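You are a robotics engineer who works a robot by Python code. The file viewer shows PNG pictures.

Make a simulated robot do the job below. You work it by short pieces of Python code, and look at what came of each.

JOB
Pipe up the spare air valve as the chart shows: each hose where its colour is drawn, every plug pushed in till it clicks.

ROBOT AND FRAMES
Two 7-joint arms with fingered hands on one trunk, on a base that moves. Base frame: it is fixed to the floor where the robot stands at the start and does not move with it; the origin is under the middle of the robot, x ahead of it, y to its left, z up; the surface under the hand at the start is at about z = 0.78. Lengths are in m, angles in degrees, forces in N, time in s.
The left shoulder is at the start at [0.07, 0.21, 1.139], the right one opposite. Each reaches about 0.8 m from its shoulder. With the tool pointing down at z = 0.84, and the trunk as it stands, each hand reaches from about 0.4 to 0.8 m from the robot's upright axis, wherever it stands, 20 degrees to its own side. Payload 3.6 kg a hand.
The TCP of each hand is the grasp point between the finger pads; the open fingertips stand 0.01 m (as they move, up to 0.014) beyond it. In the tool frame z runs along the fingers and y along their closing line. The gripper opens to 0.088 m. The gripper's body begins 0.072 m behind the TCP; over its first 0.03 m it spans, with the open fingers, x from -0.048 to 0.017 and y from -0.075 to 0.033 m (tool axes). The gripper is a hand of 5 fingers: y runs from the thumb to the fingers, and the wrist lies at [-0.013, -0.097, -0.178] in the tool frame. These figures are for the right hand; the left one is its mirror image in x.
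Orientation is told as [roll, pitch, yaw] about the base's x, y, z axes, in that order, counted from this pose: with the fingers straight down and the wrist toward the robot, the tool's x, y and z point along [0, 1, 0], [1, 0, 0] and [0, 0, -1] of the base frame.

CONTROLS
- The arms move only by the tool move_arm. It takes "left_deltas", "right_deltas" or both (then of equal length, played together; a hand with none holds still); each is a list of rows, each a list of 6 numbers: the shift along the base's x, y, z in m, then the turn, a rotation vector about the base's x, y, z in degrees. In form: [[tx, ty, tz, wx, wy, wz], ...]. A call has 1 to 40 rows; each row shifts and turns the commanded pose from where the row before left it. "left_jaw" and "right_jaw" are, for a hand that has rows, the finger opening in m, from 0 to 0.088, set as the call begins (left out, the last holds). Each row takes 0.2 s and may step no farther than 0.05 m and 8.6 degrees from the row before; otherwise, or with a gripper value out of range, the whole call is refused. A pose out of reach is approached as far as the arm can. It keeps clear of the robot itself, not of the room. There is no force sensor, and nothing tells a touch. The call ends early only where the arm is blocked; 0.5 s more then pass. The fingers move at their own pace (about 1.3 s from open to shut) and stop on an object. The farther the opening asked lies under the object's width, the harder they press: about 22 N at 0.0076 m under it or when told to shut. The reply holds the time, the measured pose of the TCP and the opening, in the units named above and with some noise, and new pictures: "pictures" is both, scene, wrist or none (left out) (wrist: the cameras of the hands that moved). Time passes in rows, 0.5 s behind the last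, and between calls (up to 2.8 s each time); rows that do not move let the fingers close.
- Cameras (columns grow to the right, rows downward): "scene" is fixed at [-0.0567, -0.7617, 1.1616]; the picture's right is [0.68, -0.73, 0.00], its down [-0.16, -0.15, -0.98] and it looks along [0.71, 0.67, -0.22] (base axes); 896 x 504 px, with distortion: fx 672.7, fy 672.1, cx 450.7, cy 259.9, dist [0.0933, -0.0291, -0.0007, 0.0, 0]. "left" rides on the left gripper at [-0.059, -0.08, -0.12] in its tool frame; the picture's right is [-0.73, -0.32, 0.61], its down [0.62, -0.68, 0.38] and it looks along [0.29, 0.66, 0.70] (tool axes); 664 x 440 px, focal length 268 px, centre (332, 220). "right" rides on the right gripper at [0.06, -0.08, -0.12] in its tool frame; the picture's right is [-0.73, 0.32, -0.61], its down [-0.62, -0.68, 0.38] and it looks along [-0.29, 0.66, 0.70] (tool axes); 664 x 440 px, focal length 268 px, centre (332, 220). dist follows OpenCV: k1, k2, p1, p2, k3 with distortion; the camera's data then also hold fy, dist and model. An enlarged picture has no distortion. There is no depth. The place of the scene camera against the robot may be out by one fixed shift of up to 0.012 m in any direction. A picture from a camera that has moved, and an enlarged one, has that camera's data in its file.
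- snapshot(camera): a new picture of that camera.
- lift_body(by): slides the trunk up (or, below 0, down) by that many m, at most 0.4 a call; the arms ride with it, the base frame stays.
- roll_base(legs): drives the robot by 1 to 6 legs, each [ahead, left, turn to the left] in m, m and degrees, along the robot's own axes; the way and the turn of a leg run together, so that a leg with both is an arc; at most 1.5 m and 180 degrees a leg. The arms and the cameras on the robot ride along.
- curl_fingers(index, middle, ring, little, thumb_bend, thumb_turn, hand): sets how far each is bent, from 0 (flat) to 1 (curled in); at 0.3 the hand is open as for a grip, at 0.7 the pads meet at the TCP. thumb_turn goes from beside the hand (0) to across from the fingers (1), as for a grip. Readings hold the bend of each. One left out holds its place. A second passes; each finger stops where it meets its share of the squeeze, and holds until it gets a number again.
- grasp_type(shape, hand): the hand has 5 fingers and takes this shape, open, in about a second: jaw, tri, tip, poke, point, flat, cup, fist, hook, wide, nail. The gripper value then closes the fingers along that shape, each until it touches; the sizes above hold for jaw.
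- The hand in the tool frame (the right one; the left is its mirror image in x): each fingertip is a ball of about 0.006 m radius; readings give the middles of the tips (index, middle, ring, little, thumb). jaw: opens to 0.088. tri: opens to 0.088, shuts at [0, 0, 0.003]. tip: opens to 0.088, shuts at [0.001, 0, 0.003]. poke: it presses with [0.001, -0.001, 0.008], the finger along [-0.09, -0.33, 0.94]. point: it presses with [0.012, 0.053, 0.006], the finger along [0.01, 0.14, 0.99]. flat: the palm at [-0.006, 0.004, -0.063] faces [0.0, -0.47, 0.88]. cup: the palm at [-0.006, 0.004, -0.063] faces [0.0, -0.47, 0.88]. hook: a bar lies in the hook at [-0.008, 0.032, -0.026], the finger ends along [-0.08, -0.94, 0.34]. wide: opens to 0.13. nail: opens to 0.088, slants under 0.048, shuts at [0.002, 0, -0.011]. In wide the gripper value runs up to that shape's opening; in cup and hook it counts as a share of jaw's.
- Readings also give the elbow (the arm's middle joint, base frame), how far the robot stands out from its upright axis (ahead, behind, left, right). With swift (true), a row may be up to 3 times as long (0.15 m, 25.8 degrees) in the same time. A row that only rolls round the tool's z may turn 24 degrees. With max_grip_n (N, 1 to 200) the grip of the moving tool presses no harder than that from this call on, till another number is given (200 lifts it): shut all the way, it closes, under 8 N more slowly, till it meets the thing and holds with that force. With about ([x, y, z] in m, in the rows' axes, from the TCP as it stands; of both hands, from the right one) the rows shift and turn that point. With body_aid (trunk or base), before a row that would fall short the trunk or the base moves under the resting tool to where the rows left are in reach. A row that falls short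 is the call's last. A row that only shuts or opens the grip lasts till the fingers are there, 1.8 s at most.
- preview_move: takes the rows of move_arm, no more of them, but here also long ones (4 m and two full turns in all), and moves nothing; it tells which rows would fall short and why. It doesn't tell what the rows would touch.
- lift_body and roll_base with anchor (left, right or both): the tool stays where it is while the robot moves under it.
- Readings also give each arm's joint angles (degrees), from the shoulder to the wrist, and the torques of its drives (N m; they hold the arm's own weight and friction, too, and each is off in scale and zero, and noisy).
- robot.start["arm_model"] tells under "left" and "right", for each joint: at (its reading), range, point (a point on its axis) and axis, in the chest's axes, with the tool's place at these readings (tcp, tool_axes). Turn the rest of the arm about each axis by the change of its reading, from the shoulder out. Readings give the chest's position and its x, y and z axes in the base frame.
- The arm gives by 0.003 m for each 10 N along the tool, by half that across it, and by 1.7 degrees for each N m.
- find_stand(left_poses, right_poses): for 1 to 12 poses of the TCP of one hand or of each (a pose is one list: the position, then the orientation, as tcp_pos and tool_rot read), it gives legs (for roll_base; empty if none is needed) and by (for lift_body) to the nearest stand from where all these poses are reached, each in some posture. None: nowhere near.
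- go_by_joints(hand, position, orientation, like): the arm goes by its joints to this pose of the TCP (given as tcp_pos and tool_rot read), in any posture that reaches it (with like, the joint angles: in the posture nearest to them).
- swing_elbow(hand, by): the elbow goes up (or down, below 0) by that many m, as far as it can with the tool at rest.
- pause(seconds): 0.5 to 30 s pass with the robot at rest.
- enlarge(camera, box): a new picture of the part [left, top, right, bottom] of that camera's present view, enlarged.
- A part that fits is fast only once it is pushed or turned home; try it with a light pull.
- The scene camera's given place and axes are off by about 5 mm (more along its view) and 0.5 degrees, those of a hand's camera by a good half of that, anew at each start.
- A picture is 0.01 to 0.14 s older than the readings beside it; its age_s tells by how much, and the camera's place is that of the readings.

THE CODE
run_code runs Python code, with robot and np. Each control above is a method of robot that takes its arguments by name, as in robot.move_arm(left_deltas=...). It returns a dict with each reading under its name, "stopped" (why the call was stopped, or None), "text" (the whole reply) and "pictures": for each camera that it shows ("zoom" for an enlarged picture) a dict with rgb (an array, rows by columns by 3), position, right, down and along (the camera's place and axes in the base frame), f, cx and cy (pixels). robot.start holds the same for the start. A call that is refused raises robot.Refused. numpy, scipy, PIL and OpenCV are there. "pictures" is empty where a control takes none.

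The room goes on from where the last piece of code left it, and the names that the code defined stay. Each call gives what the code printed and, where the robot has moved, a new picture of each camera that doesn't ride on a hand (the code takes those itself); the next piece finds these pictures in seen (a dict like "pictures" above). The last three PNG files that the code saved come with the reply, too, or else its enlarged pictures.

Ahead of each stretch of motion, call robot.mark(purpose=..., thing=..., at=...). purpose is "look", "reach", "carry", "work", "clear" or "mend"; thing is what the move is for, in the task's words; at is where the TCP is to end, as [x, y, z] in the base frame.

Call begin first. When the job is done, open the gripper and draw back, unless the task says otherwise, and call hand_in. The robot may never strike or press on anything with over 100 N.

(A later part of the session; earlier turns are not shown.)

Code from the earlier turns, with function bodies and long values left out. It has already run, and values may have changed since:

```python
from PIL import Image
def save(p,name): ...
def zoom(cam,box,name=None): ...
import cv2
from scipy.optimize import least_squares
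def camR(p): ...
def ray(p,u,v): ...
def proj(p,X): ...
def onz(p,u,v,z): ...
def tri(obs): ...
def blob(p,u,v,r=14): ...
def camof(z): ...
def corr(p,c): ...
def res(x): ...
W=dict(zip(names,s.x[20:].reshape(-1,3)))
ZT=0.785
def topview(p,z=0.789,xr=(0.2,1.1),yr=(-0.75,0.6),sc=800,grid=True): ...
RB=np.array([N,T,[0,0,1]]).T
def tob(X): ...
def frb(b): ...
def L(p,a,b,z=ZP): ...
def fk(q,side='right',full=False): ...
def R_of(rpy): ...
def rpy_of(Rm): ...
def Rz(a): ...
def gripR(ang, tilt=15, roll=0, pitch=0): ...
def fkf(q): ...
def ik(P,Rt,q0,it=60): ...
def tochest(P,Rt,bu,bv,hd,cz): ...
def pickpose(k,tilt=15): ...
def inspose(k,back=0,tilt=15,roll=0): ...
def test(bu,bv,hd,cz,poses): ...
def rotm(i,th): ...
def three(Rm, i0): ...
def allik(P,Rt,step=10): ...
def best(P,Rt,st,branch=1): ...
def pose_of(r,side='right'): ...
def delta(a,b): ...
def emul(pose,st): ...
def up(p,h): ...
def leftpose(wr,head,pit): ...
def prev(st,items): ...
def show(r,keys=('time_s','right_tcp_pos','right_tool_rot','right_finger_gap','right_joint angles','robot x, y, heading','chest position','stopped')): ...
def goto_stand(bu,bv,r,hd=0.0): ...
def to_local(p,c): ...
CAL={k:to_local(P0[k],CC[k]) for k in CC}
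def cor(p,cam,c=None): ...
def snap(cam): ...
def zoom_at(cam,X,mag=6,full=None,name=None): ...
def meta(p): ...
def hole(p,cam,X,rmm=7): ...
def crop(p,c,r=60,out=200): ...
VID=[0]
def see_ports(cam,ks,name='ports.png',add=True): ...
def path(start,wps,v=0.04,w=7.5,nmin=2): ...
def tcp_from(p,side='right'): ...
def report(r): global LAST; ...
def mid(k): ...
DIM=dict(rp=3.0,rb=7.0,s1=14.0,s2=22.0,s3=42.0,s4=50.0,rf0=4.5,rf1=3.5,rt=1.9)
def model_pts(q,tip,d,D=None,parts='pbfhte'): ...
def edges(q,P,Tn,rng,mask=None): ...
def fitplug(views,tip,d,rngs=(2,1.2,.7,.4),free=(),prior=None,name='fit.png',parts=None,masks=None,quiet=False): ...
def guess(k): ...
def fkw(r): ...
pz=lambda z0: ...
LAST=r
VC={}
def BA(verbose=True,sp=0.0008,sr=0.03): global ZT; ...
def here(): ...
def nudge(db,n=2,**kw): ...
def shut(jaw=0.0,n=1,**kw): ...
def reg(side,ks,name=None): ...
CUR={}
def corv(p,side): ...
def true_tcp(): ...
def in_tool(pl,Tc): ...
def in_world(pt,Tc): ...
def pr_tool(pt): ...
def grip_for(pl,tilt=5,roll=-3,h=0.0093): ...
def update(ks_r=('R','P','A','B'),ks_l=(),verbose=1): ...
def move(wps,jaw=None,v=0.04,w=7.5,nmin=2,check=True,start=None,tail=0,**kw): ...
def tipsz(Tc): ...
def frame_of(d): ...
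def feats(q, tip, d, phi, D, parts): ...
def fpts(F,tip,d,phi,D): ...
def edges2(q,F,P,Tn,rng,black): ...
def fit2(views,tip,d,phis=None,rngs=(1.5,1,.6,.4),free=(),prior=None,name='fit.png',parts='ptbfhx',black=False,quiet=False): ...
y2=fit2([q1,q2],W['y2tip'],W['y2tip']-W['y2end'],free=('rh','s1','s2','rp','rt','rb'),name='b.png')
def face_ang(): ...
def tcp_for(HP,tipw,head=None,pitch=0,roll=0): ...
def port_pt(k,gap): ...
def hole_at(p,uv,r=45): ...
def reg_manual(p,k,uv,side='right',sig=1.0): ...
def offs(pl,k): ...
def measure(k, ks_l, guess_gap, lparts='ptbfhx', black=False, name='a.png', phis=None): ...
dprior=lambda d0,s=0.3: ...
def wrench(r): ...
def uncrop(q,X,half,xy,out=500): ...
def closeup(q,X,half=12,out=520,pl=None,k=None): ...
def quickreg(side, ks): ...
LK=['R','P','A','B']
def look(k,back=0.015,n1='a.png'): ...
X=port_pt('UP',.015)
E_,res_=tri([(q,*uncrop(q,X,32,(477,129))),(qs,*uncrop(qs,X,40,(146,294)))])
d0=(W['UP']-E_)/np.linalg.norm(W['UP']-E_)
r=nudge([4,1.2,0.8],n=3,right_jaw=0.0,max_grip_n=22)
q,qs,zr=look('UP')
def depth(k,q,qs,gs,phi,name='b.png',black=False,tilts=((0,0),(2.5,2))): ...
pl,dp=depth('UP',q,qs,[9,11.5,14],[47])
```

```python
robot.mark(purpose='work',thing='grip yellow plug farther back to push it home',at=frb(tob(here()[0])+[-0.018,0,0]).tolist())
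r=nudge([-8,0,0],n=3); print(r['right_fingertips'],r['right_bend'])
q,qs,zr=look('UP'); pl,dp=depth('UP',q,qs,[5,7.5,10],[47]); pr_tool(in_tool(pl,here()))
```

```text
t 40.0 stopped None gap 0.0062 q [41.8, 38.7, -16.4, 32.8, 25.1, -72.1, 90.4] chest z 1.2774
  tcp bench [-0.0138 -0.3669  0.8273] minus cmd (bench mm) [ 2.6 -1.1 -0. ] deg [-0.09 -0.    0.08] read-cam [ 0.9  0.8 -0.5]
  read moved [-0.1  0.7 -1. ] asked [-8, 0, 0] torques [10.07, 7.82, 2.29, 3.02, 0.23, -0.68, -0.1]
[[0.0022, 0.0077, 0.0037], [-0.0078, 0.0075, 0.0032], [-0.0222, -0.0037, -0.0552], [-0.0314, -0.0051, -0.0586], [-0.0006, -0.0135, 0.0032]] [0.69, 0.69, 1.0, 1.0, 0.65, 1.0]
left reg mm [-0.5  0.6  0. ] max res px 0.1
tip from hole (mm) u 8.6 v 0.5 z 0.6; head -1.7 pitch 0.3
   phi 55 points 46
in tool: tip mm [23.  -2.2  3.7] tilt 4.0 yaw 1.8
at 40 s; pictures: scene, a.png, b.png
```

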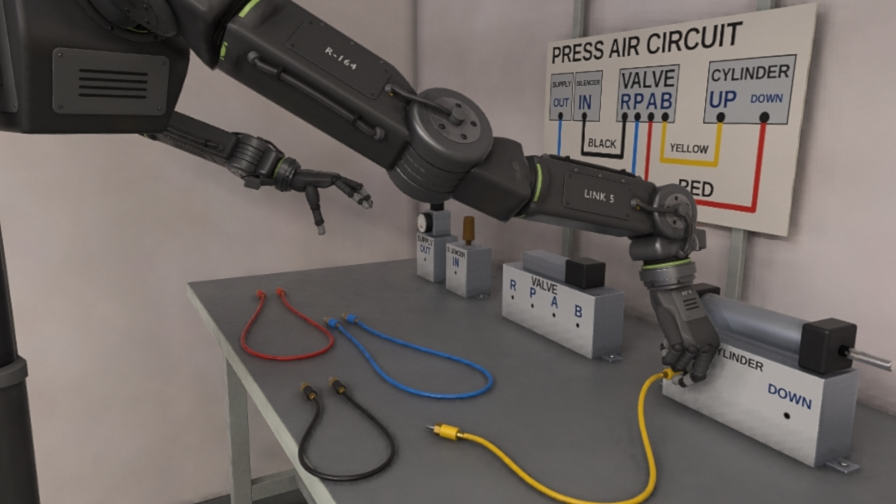

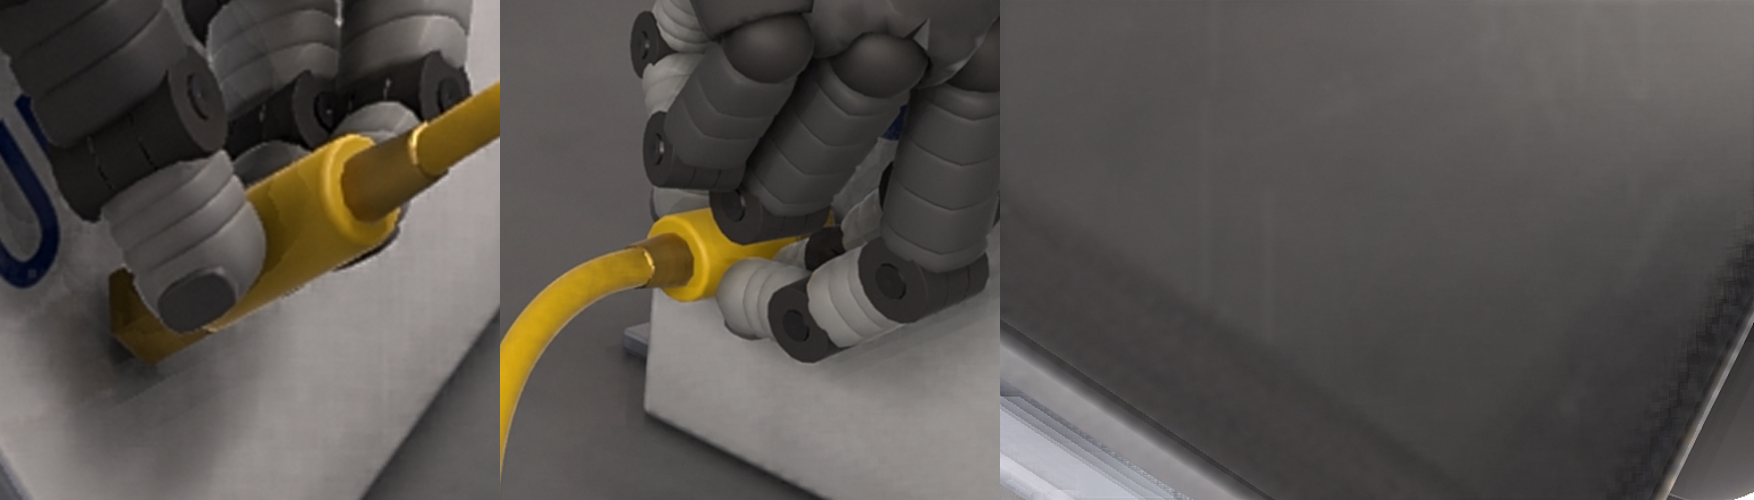

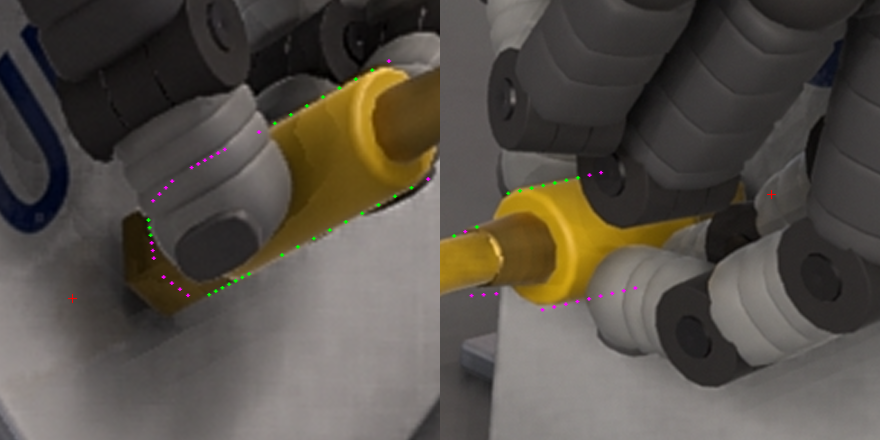

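```python
pl,dp=depth('UP',q,qs,[12.5,14],[47]); pr_tool(in_tool(pl,here()))
Image.fromarray(np.hstack([closeup(q,W['UP'],pl=pl,k='UP'),closeup(q,W['UP'])])).save('a.png')
```

```text
tip from hole (mm) u 12.2 v -0.8 z -0.1; head -3.8 pitch -1.0
   phi 50 points 69
in tool: tip mm [26.5 -0.7  4.2] tilt 4.4 yaw 4.2
at 40 s; pictures: b.png, a.png
```

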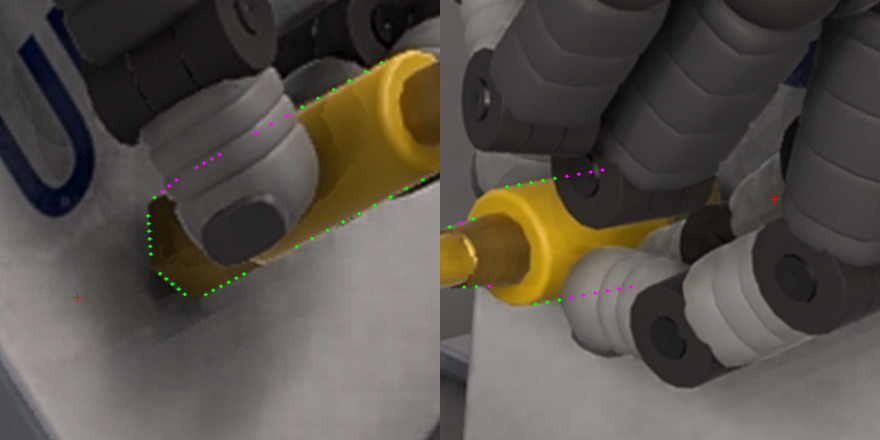

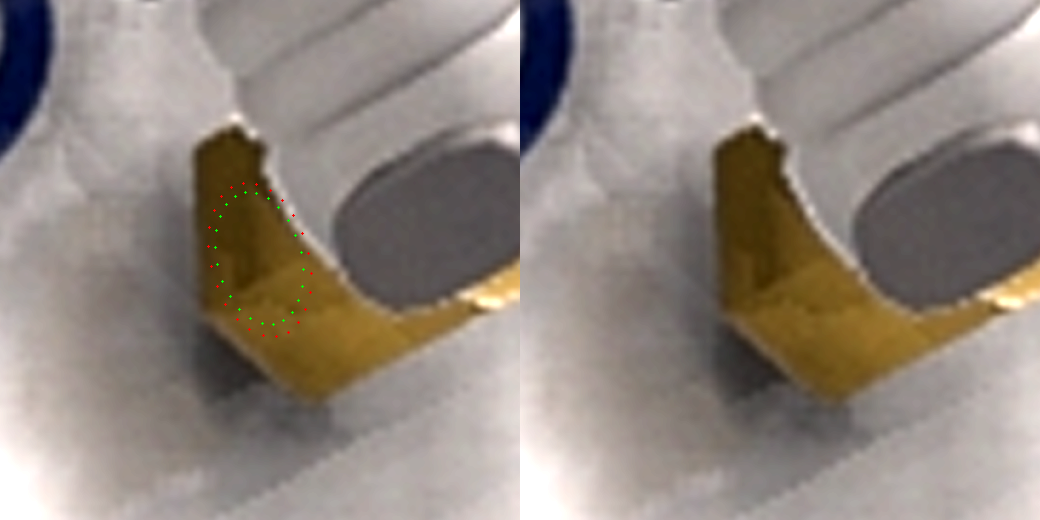

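```python
r=shut(0.024)
q,qs,zr=look('UP',n1='c.png'); pl,dp=depth('UP',q,qs,[12,13.5],[47],tilts=((0,0),(-3,0),(0,3)))
Image.fromarray(np.hstack([closeup(q,W['UP'],pl=pl,k='UP'),closeup(q,W['UP'])])).save('a.png')
```

```text
t 42.5 stopped None gap 0.0222 q [41.0, 38.9, -16.2, 34.0, 25.3, -72.8, 90.8] chest z 1.2773
  tcp bench [-0.018  -0.3652  0.8272] minus cmd (bench mm) [-1.6  0.6 -0.2] deg [-0.11  0.12 -0.2 ] read-cam [ 0.6 -0.4  0.5]
[[0.0073, 0.0183, 0.0034], [-0.0065, 0.0188, 0.0041], [-0.0205, -0.0059, -0.045], [-0.029, -0.007, -0.0523], [-0.0005, -0.0185, 0.0028]] [0.59, 0.59, 0.95, 0.96, 0.61, 1.0] [10.76, 9.06, 2.27, 3.02, -0.13, 0.06, -0.03]
left reg mm [ 0.  -0.5  0.3] max res px 0.2
tip from hole (mm) u 12.1 v -0.3 z 0.2; head -1.8 pitch -0.5
   phi 49 points 70
at 43 s; pictures: scene, c.png, b.png, a.png
```

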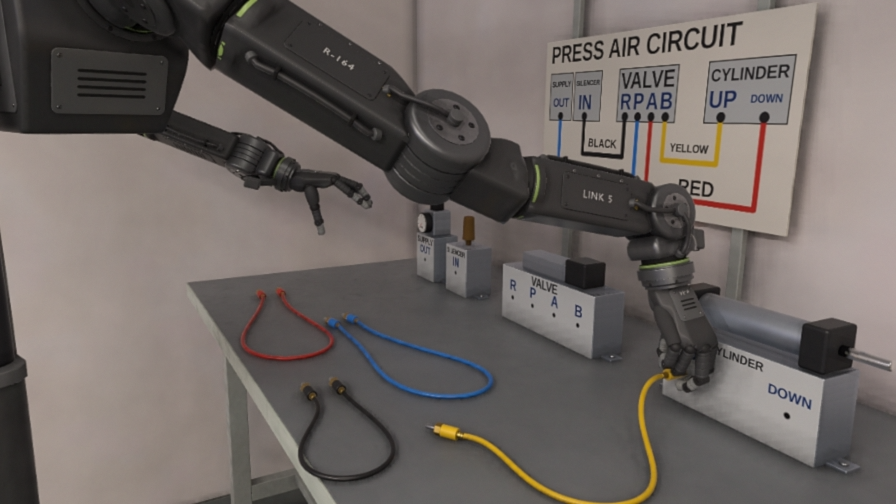

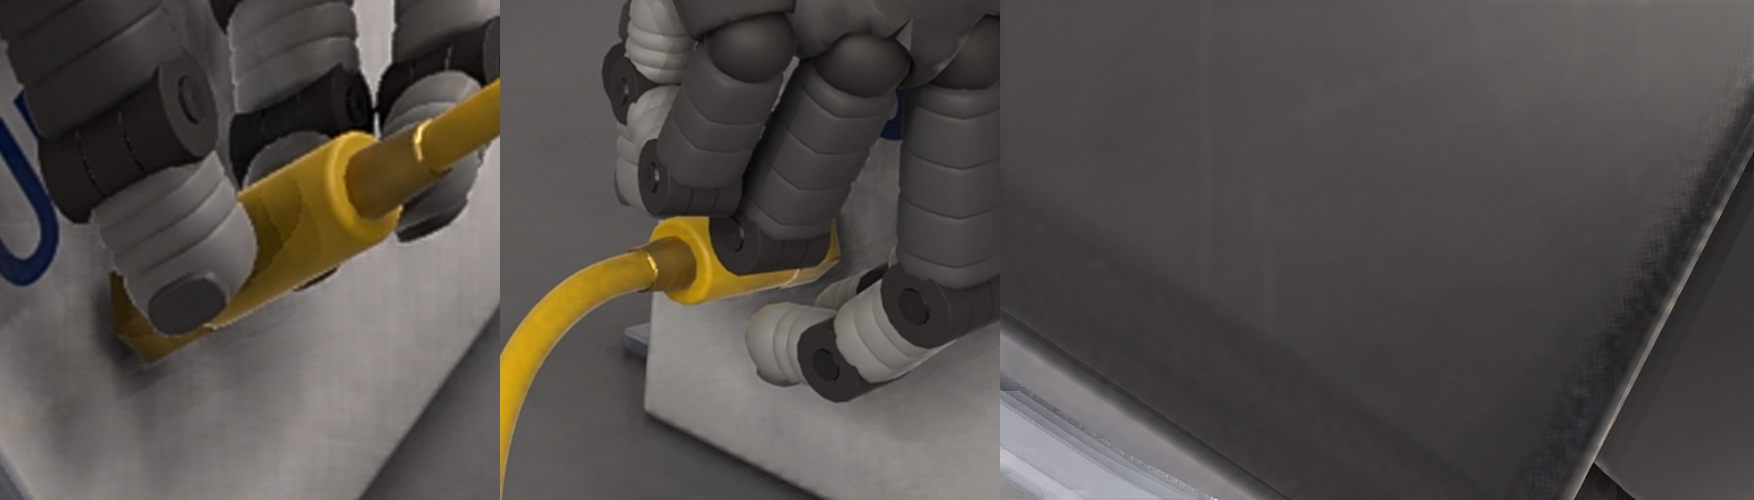

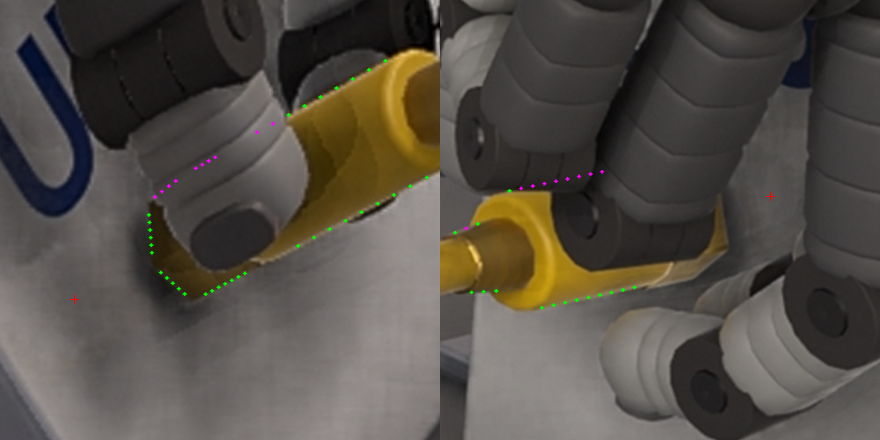

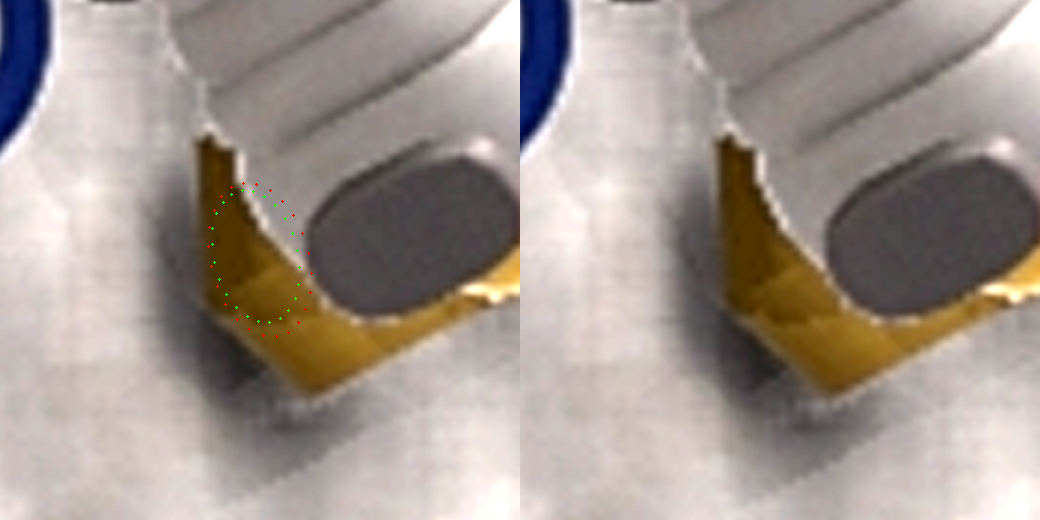

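```python
def virt(s_mm,tilt):
    d=np.array([np.cos(np.radians(tilt)),0,np.sin(np.radians(tilt))]); return np.array([0,-0.002,0.003])+d*s_mm/1000,d
tg=tcp_for(virt(38,9),port_pt('UP',-0.0121),roll=22)
r=move([tg],v=0.005)
r=shut(0.0,max_grip_n=22)
q,qs,zr=look('UP',n1='c.png'); pl,dp=depth('UP',q,qs,[12],[49]); pr_tool(in_tool(pl,here()))
```

```text
t 43.8 stopped None gap 0.0222 q [32.8, 41.3, -13.4, 45.2, 26.7, -73.2, 96.2] chest z 1.2773
  tcp bench [-0.024  -0.3676  0.8273] minus cmd (bench mm) [ 1.1 -0.9 -0.3] deg [0.21 0.15 0.3 ] read-cam [ 0.6 -0.9 -0.8]
t 45.4 stopped None gap 0.0059 q [32.9, 41.2, -13.3, 45.1, 26.7, -73.2, 96.2] chest z 1.2774
  tcp bench [-0.0239 -0.3679  0.8277] minus cmd (bench mm) [ 1.3 -1.2  0.1] deg [0.27 0.11 0.2 ] read-cam [ 0.6 -0.8 -0.8]
[[0.0091, 0.0082, 0.0027], [-0.012, 0.0061, 0.0017], [-0.0212, -0.0057, -0.0504], [-0.0301, -0.007, -0.0561], [-0.0018, -0.0123, 0.0018]] [0.68, 0.7, 0.99, 0.99, 0.65, 1.0] [9.54, 8.25, 2.38, 2.48, 0.0, 0.01, -0.18]
left reg mm [ 0.1 -0.6  0.2] max res px 0.2
tip from hole (mm) u 12.1 v 0.1 z 0.4; head 2.0 pitch 0.9
   phi 50 points 60
in tool: tip mm [35.8 -3.8  8.4] tilt 8.7 yaw -2.0
at 45 s; pictures: scene, c.png, b.png
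```

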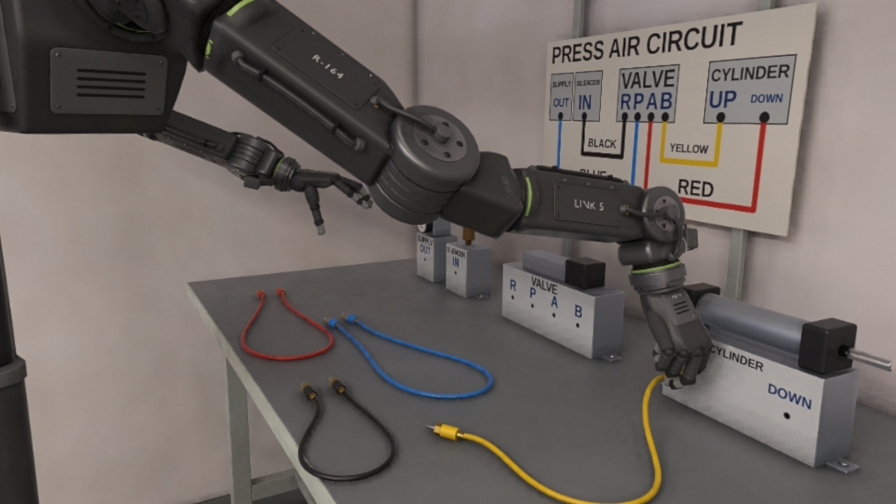

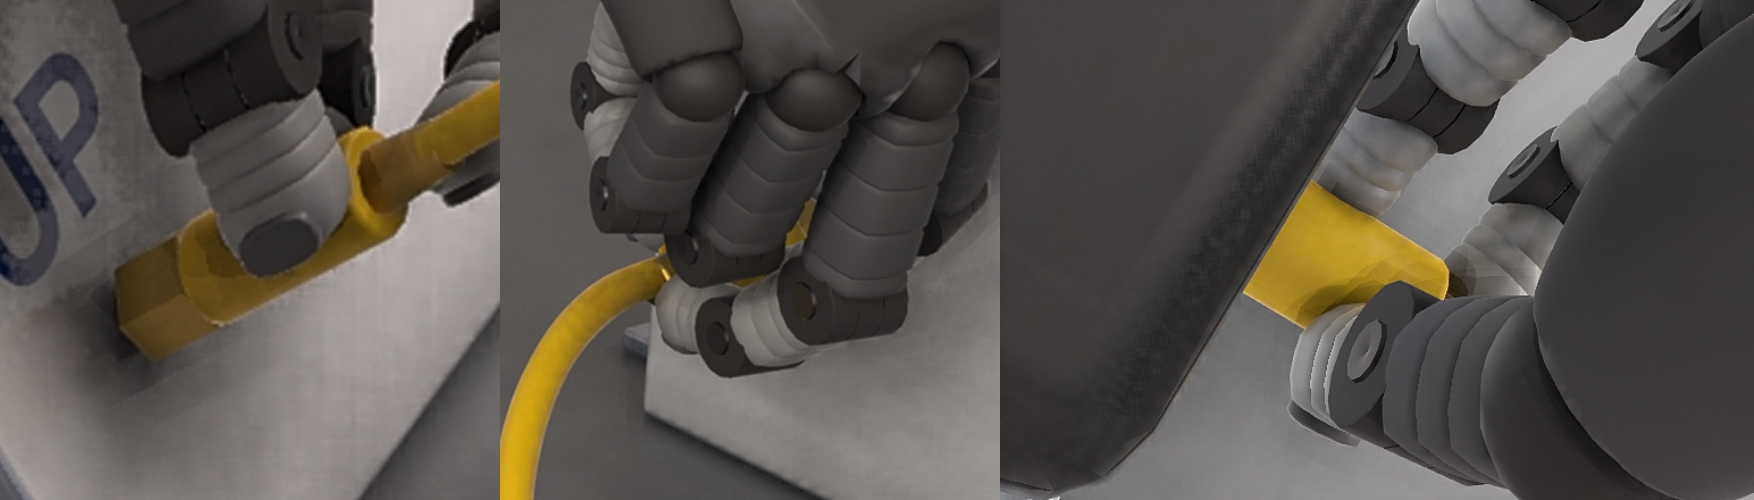

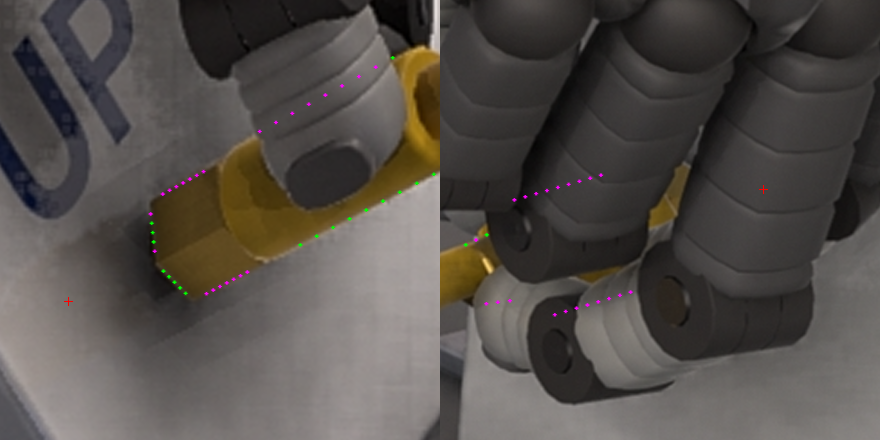

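```python
robot.mark(purpose='work',thing='press yellow plug home in cylinder UP',at=frb(tob(here()[0])+[0.006,0,0]).tolist())
r=nudge([12,0.8,0],n=5); print(r['right_fingertips'],r['right_bend'])
q,qs,zr=look('UP',n1='c.png'); pl,dp=depth('UP',q,qs,[12,13,14],[49]); pr_tool(in_tool(pl,here()))
Image.fromarray(np.hstack([closeup(q,W['UP'],pl=pl,k='UP'),closeup(q,W['UP'])])).save('a.png')
```

```text
t 46.9 stopped None gap 0.0019 q [36.7, 39.9, -14.4, 39.4, 25.7, -72.0, 94.4] chest z 1.2772
  tcp bench [-0.0219 -0.3693  0.828 ] minus cmd (bench mm) [-8.7 -3.3  0.4] deg [-0.03  0.81 -0.07] read-cam [0.  0.8 0.3]
  read moved [0.9 0.  1.4] asked [12, 0.8, 0] torques [20.82, 6.11, 3.82, 8.57, 0.63, 4.71, 0.4]
[[0.0086, 0.0067, 0.0047], [-0.0071, 0.0066, 0.0027], [-0.0211, -0.0033, -0.0544], [-0.0314, -0.0041, -0.0593], [-0.0014, -0.0117, 0.0032]] [0.68, 0.7, 1.0, 1.0, 0.66, 1.0]
left reg mm [-1.1  1.3  0.5] max res px 0.3
tip from hole (mm) u 13.7 v 0.3 z 0.3; head 2.0 pitch 1.1
   phi 50 points 62
in tool: tip mm [36.  -4.2  9.4] tilt 8.0 yaw -2.7
at 47 s; pictures: scene, c.png, b.png, a.png
```

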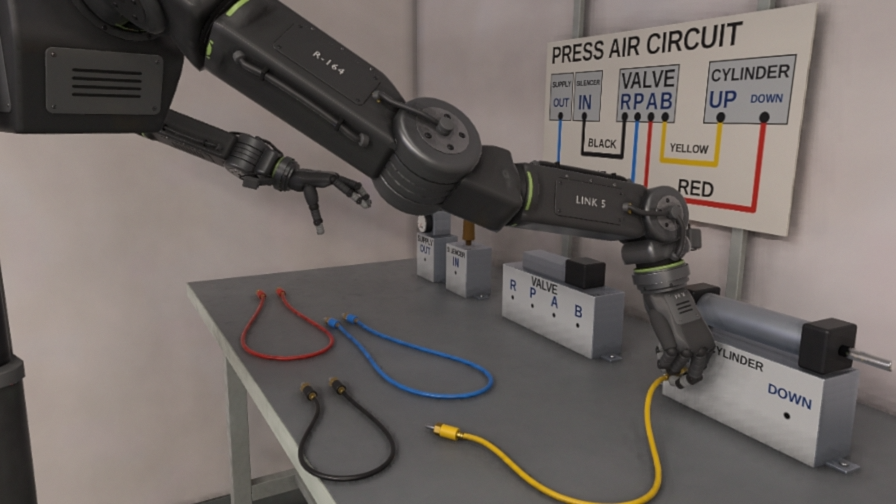

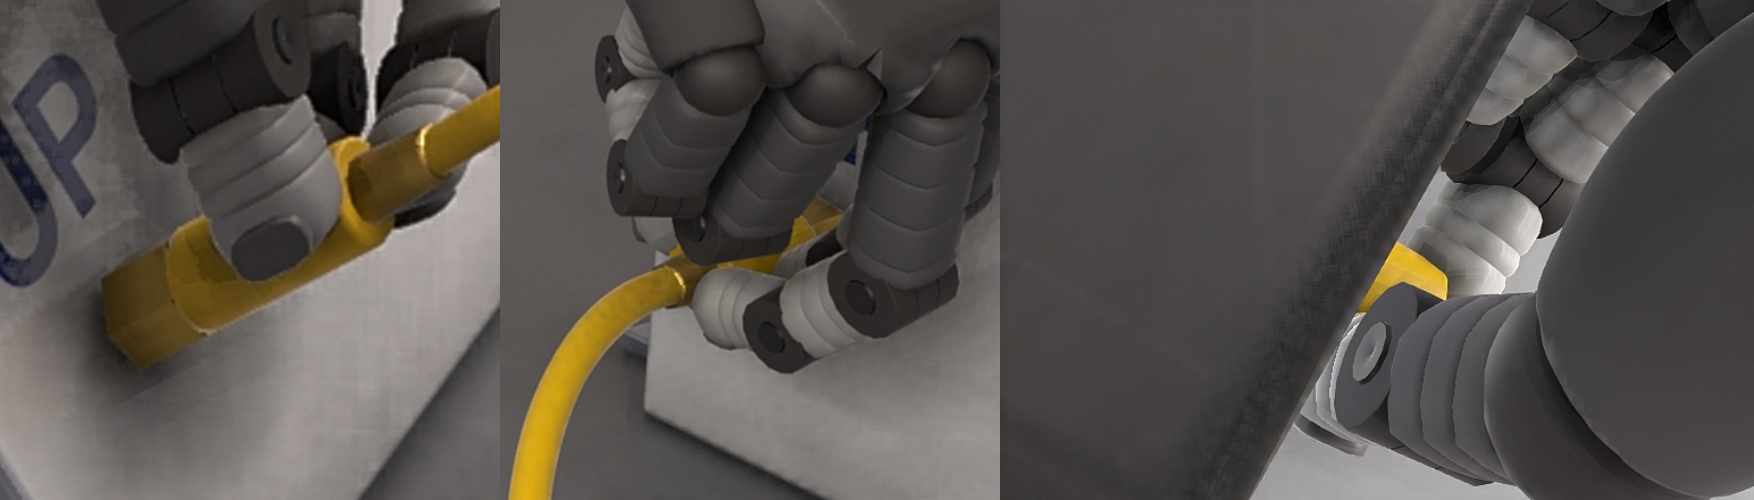

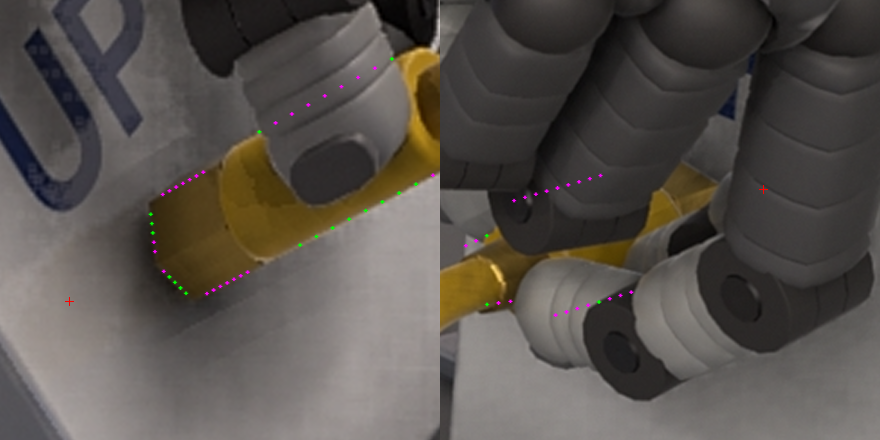

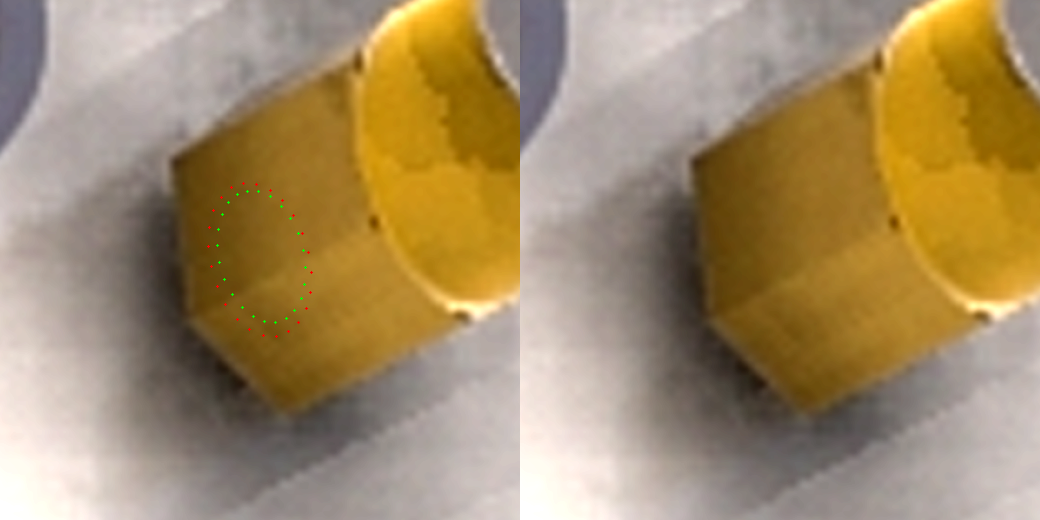

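```python
r=nudge([-13,0,0],n=4); print(r['right_fingertips'],r['right_bend'])
q,qs,zr=look('UP',n1='c.png'); pl,dp=depth('UP',q,qs,[12,13,14],[49]); pr_tool(in_tool(pl,here()))
Image.fromarray(np.hstack([closeup(q,W['UP'],pl=pl,k='UP'),closeup(q,W['UP'])])).save('a.png')
```

```text
t 48.0 stopped None gap 0.0017 q [32.1, 41.3, -13.0, 46.3, 26.5, -73.8, 96.8] chest z 1.2778
  tcp bench [-0.0231 -0.3676  0.8259] minus cmd (bench mm) [ 3.1 -1.7 -1.7] deg [0.02 0.01 0.11] read-cam [-0.8  0.7  1.7]
  read moved [-1.9  1.3 -0.7] asked [-13, 0, 0] torques [8.47, 6.6, 2.28, 3.25, 0.81, -0.55, -0.32]
[[0.0087, 0.0086, 0.0045], [-0.0064, 0.0058, 0.0033], [-0.0211, -0.0033, -0.0544], [-0.0314, -0.0041, -0.0593], [0.0009, -0.0115, 0.0031]] [0.66, 0.7, 1.0, 1.0, 0.66, 1.0]
left reg mm [-1.1  0.7 -0.3] max res px 0.1
tip from hole (mm) u 13.8 v 0.4 z -0.6; head 0.9 pitch 1.2
   phi 43 points 58
in tool: tip mm [37.8 -2.8  9.5] tilt 8.2 yaw -1.2
at 48 s; pictures: scene, c.png, b.png, a.png
```

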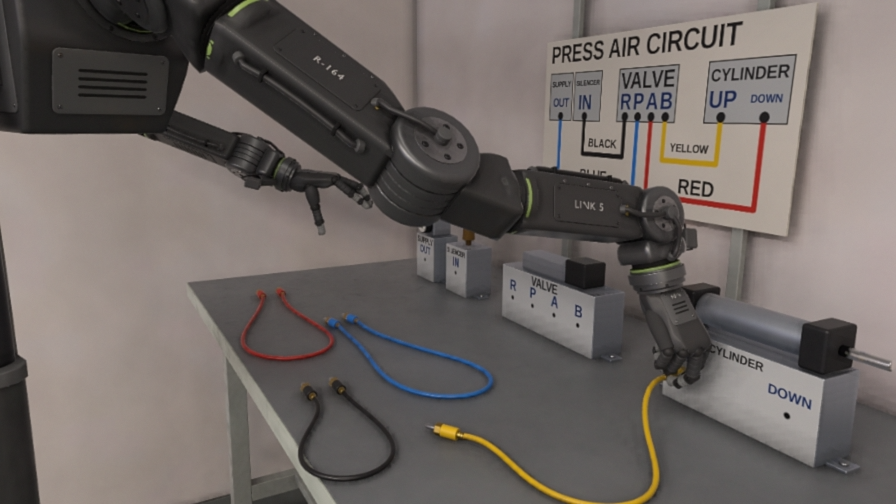

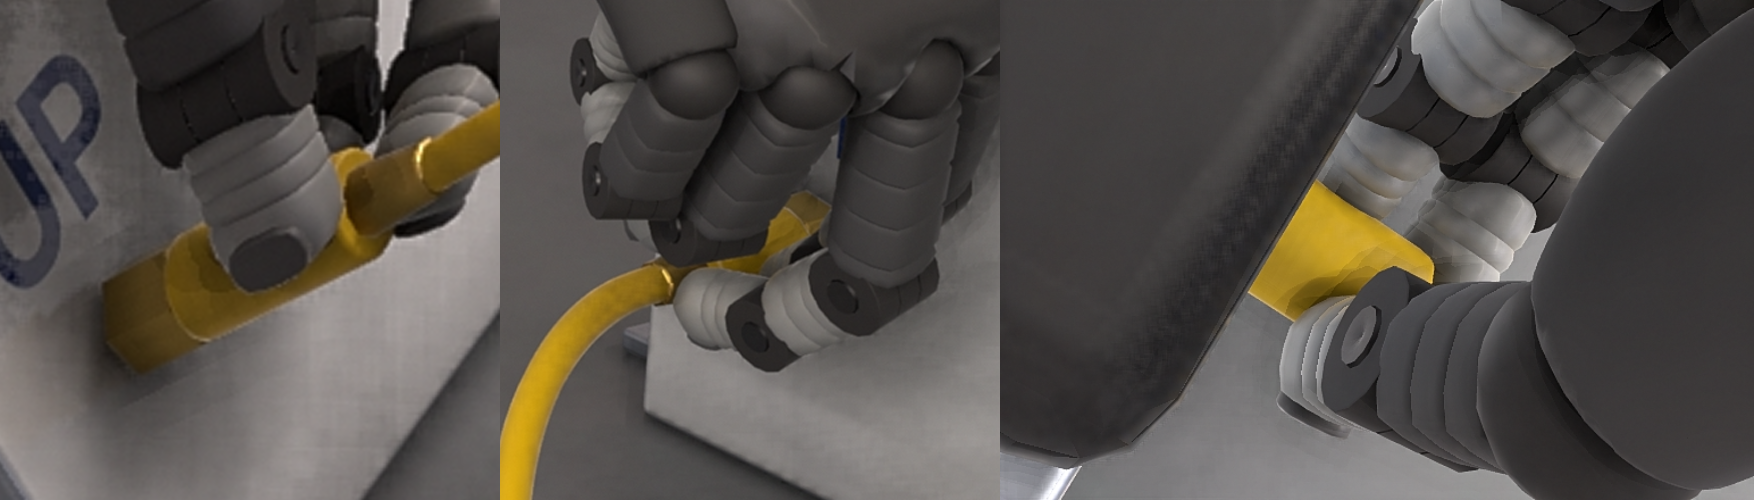

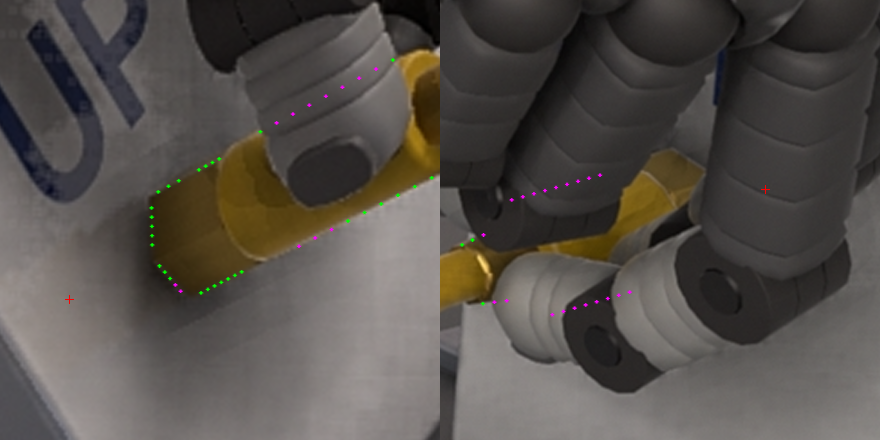

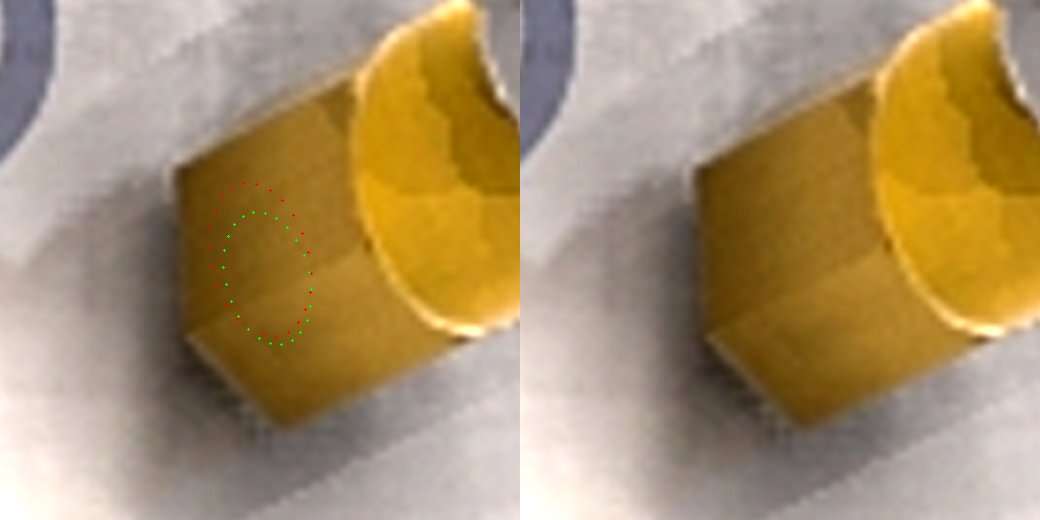

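```python
def scene_plug(g0,name='fit.png',black=False,rngs=(3,2,1.5,1,.6,.4)):
    zs=zoom_at('scene',g0[0]-g0[1]*.025,6)
    pr=lambda t,d:[((t-d*.032)[2]-ZT-.0069)/.0001,(d[2]-.015)/.01]
    return fit2([cor(zs,'scene')],*g0,prior=pr,rngs=rngs,name=name,black=black,phis=[10,40])
y2n=scene_plug(y2,'a.png')
GD=0.038
g=grip_for(y2n)
def leave(k):
    h=here(); w1=(h[0]-h[1][:,2]*0.03+RB@np.array([-0.008,0,0]),h[1]); return w1
robot.mark(purpose='clear',thing='yellow plug in cylinder UP',at=leave('UP')[0].tolist())
r=robot.move_arm(right_deltas=[[0.]*6],right_jaw=0.026); LAST=r
robot.mark(purpose='reach',thing='yellow hose, second plug',at=g[0].tolist())
w1=leave('UP'); w2=(frb([-0.19,-0.34,0.875]),gripR(62,5,8))
r=move([w1,w2,up(g,.03)],v=0.035,w=7.8,tail=1)
Tc=update(verbose=0)
def hover_fit(g0,Tc,name='a.png',black=False,scene=True):
    X=g0[0]-g0[1]*.022; vs=[corv(zoom_at('right',X,6),'right')]
    if scene: vs.append(cor(zoom_at('scene',X,6),'scene'))
    pr=lambda t,d:[((t-d*.032)[2]-ZT-.0069)/.0005,(d[2]-.015)/.02]
    return fit2(vs,*g0,prior=pr,rngs=(3,2,1.5,1,.6,.4),name=name,black=black)
y2n=hover_fit(y2n,Tc,'b.png'); save(snap('right'),'c.png')
```

```text
tip [-0.3247 -0.282   0.7887] head 121.5 pitch 0.5 phi 12 score 0.59 {} sd [0.15 0.15 0.1  0.19 0.12]
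t 53.4 stopped None gap 0.0267 q [-11.8, 93.6, -61.3, 107.8, -84.8, -22.0, 164.6] chest z 1.2774
  tcp bench [-0.3048 -0.3164  0.8213] minus cmd (bench mm) [ 0.1 -2.   0.4] deg [ 0.25  0.14 -0.12] read-cam [-0.3 -1.  -0.6]
right R [1.6 1.1] 531
right P [1.6 1.1] 571
right A [1.6 0.9] 615
right B [1.6 0.9] 670
tip [-0.3254 -0.2817  0.7888] head 123.8 pitch 1.7 phi 12 score 0.54 {} sd [0.03 0.03 0.03 0.11 0.1 ]
at 53 s; pictures: scene, ports.png, b.png, c.png
```

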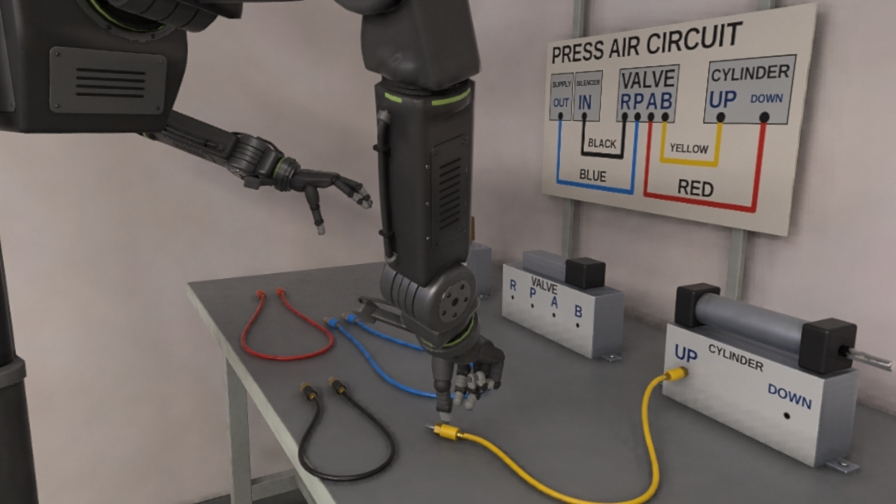

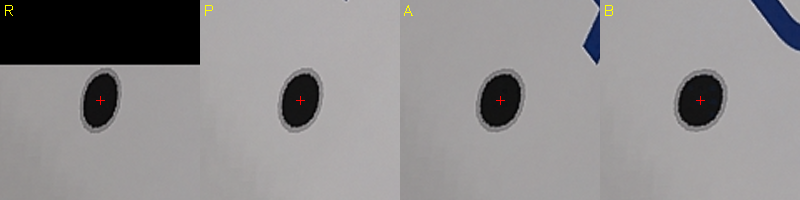

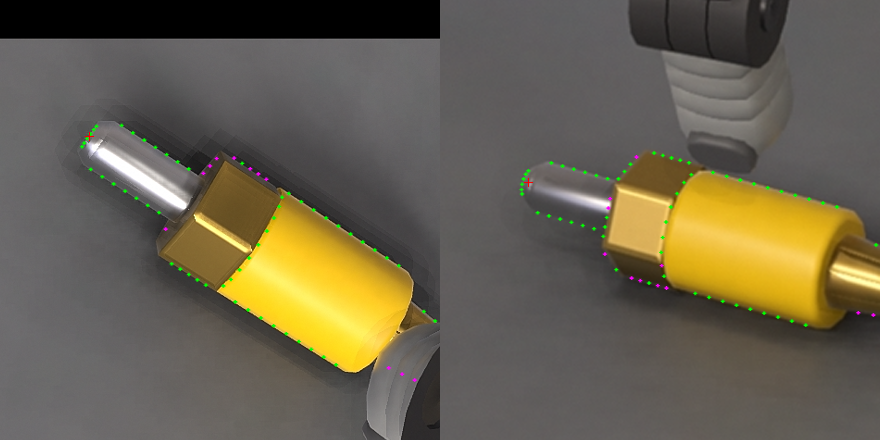

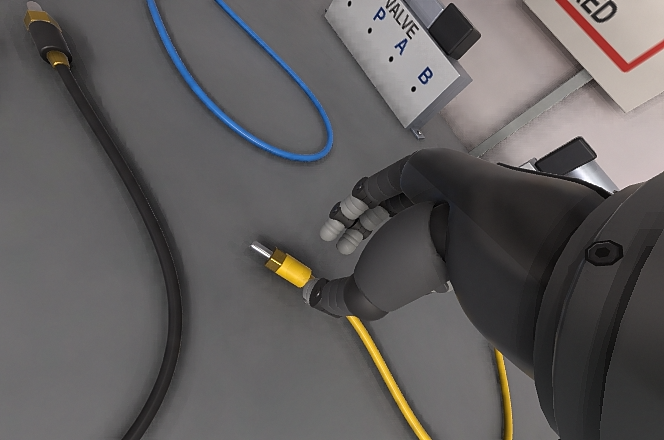

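```python
g=grip_for(y2n)
def pv(wps,start=None,v=0.04,w=8):
    ps=[start or here()]+list(wps); rows=[delta(a,b) for a,b in zip(ps[:-1],ps[1:])]
    t_=robot.preview_move(right_deltas=rows)['text']; return t_.split('right fingertips')[0].strip()
HV=virt(38,3)
for roll in(25,35,45):
    print(roll,pv([g,up(g,.03),(frb([-0.2,-0.22,0.845]),gripR(62,5,roll/2.5)),tcp_for(HV,port_pt('B',.03),roll=roll,pitch=1),tcp_for(HV,port_pt('B',-.028),roll=roll,pitch=1)]))
zs=zoom_at('scene',port_pt('UP',.015),6,name='a.png')
```

```text
25 every row is in reach
35 every row is in reach
45 every row is in reach
at 53 s; pictures: scene, a.png
```

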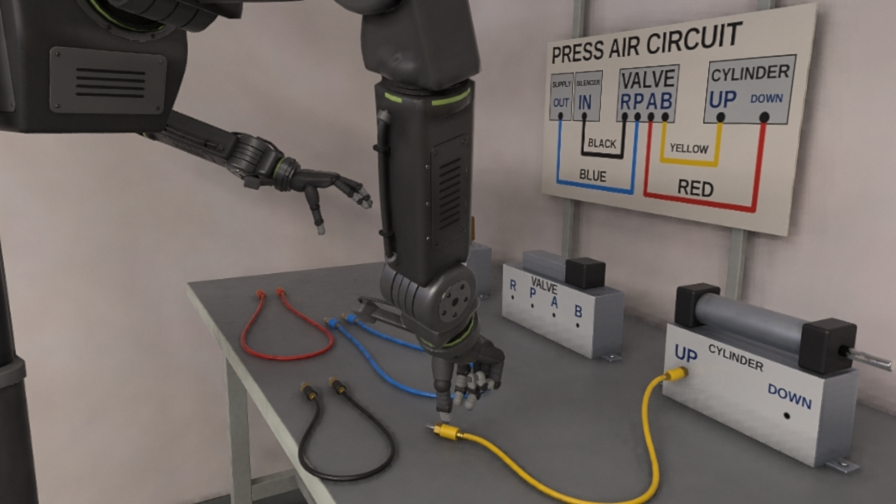

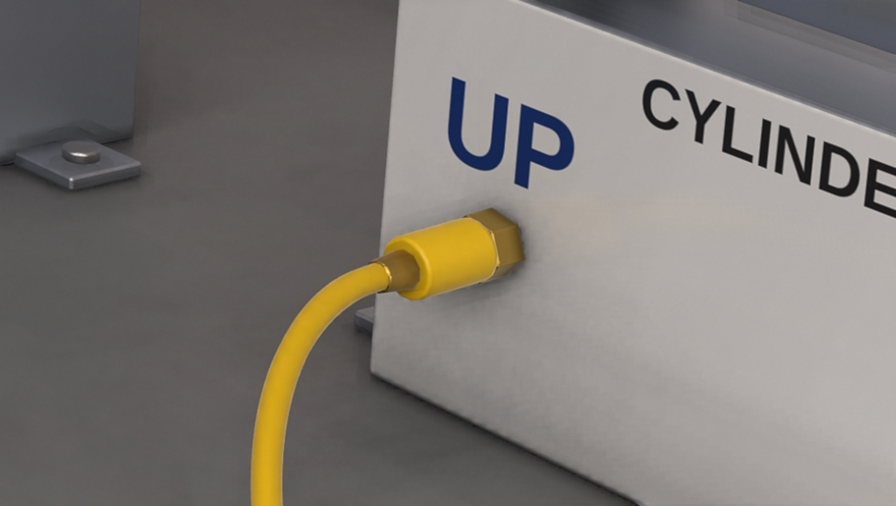

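```python
def seat(k,phi=(10,25,40,55),name='b.png',black=False,left=True):
    X=port_pt(k,.015); vs=[cor(zoom_at('scene',X,6),'scene')]
    if left: vs.append(corv(zoom_at('left',X,6),'left'))
    ax=RB@Rz(face_ang())@np.array([1.,0,0])
    pr=lambda t,d: list(((t-d*(((t-W[k])@ax)/(d@ax))-W[k]))/0.0003)+list((d-ax)/np.radians(3))
    pl=fit2(vs,W[k]+ax*.0137,ax,phis=phi,prior=pr,parts='bfhx',rngs=(1.5,1,.6,.4),name=name,black=black,quiet=True); print(k,end=' '); return offs(pl,k)
quickreg('left',LK); seat('UP',name='c.png')
r=move([up(g,.006),g],v=0.01,start=Tc)
Tc=update(verbose=0); print('true-goal',np.round((Tc[0]-g[0])@RB*1000,1),r['right_fingertips']); tipsz(Tc)
zf=zoom('right',[255,205,381,304],'a.png')
```

```text
left reg mm [ 0.6  0.  -0.3] max res px 0.2
UP tip from hole (mm) u 14.0 v 0.6 z -0.0; head 1.2 pitch 1.6
t 55.7 stopped None gap 0.0269 q [-11.0, 87.3, -60.3, 101.6, -93.2, -18.8, 168.5] chest z 1.2774
  tcp bench [-0.303  -0.3124  0.791 ] minus cmd (bench mm) [1.2 0.9 0.1] deg [ 0.16  0.14 -0.07] read-cam [-1.   1.1  0.8]
right P [0.4 2.2] 648
right A [0.2 1.6] 685
right B [0.1 1.3] 749
true-goal [0.5 0.9 0.4] [[0.0066, 0.0187, 0.0032], [-0.0076, 0.0187, 0.0024], [-0.0211, -0.0055, -0.0454], [-0.0301, -0.0076, -0.0518], [0.0008, -0.0195, 0.0016]]
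tip centres over table mm [8.1 7.6 7.2]
at 56 s; pictures: scene, c.png, ports.png, a.png
```

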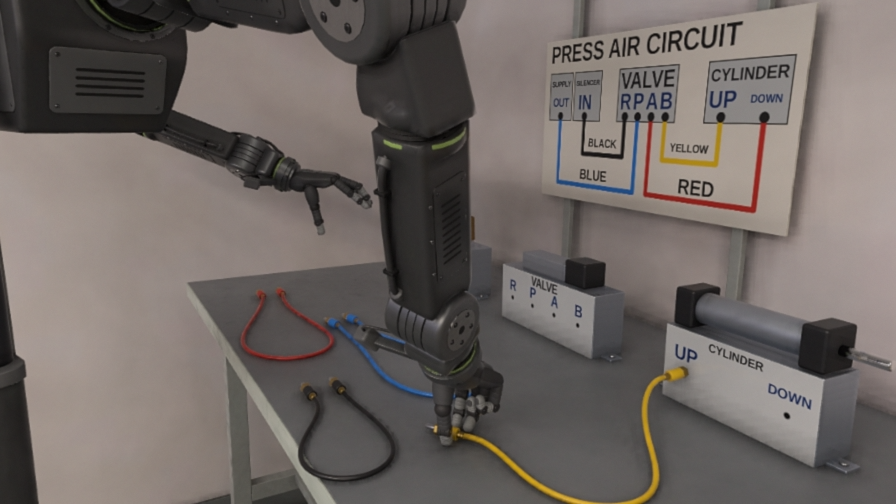

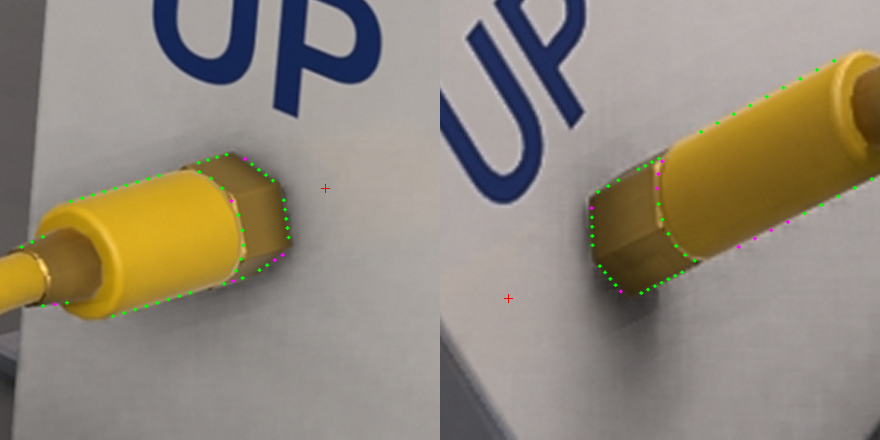

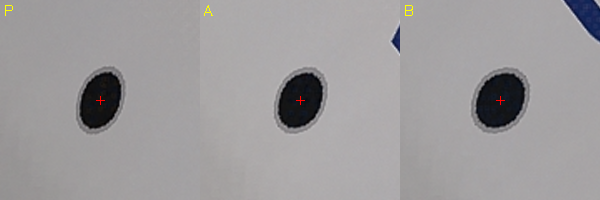

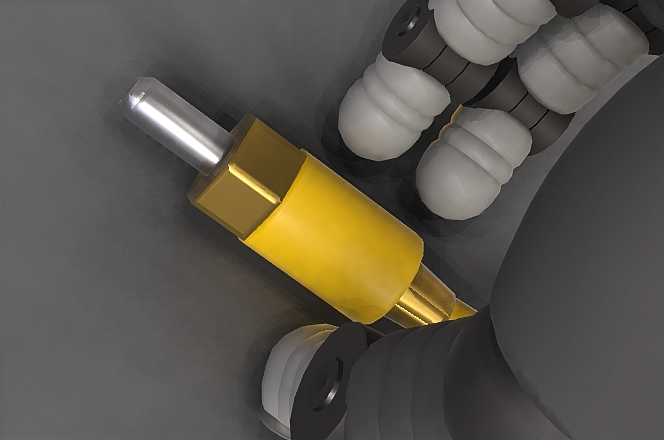

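```python
r=robot.move_arm(right_deltas=[[0,0,-0.0007,0,0,0],[0.]*6,[0.]*6],right_jaw=0.0,max_grip_n=9); report(r); print(r['right_fingertips'],r['right_bend'])
Tc=update(verbose=0); print(tob(Tc[0])); tipsz(Tc)
zf=zoom('right',[255,205,381,304],'a.png'); a=zoom_at('scene',g[0],8,name='b.png')
```

```text
t 57.5 stopped None gap 0.0034 q [-11.1, 87.3, -60.3, 101.5, -93.6, -19.0, 168.9] chest z 1.2774
  tcp bench [-0.3034 -0.3128  0.7911] minus cmd (bench mm) [0.9 0.5 0.2] deg [ 0.2   0.13 -0.09] read-cam [-0.9  1.1  0.8]
[[0.0067, 0.0092, 0.0053], [-0.0082, 0.0075, 0.004], [-0.0218, -0.007, -0.0507], [-0.0299, -0.0067, -0.0562], [-0.0005, -0.0121, 0.0026]] [0.65, 0.69, 0.98, 0.99, 0.66, 1.0]
right P [0.5 1.5] 633
right A [0.3 1.2] 683
right B [0.1 0.9] 760
[-0.304  -0.3127  0.7913]
tip centres over table mm [5.6 5.4 6.5]
at 58 s; pictures: scene, ports.png, a.png, b.png
```

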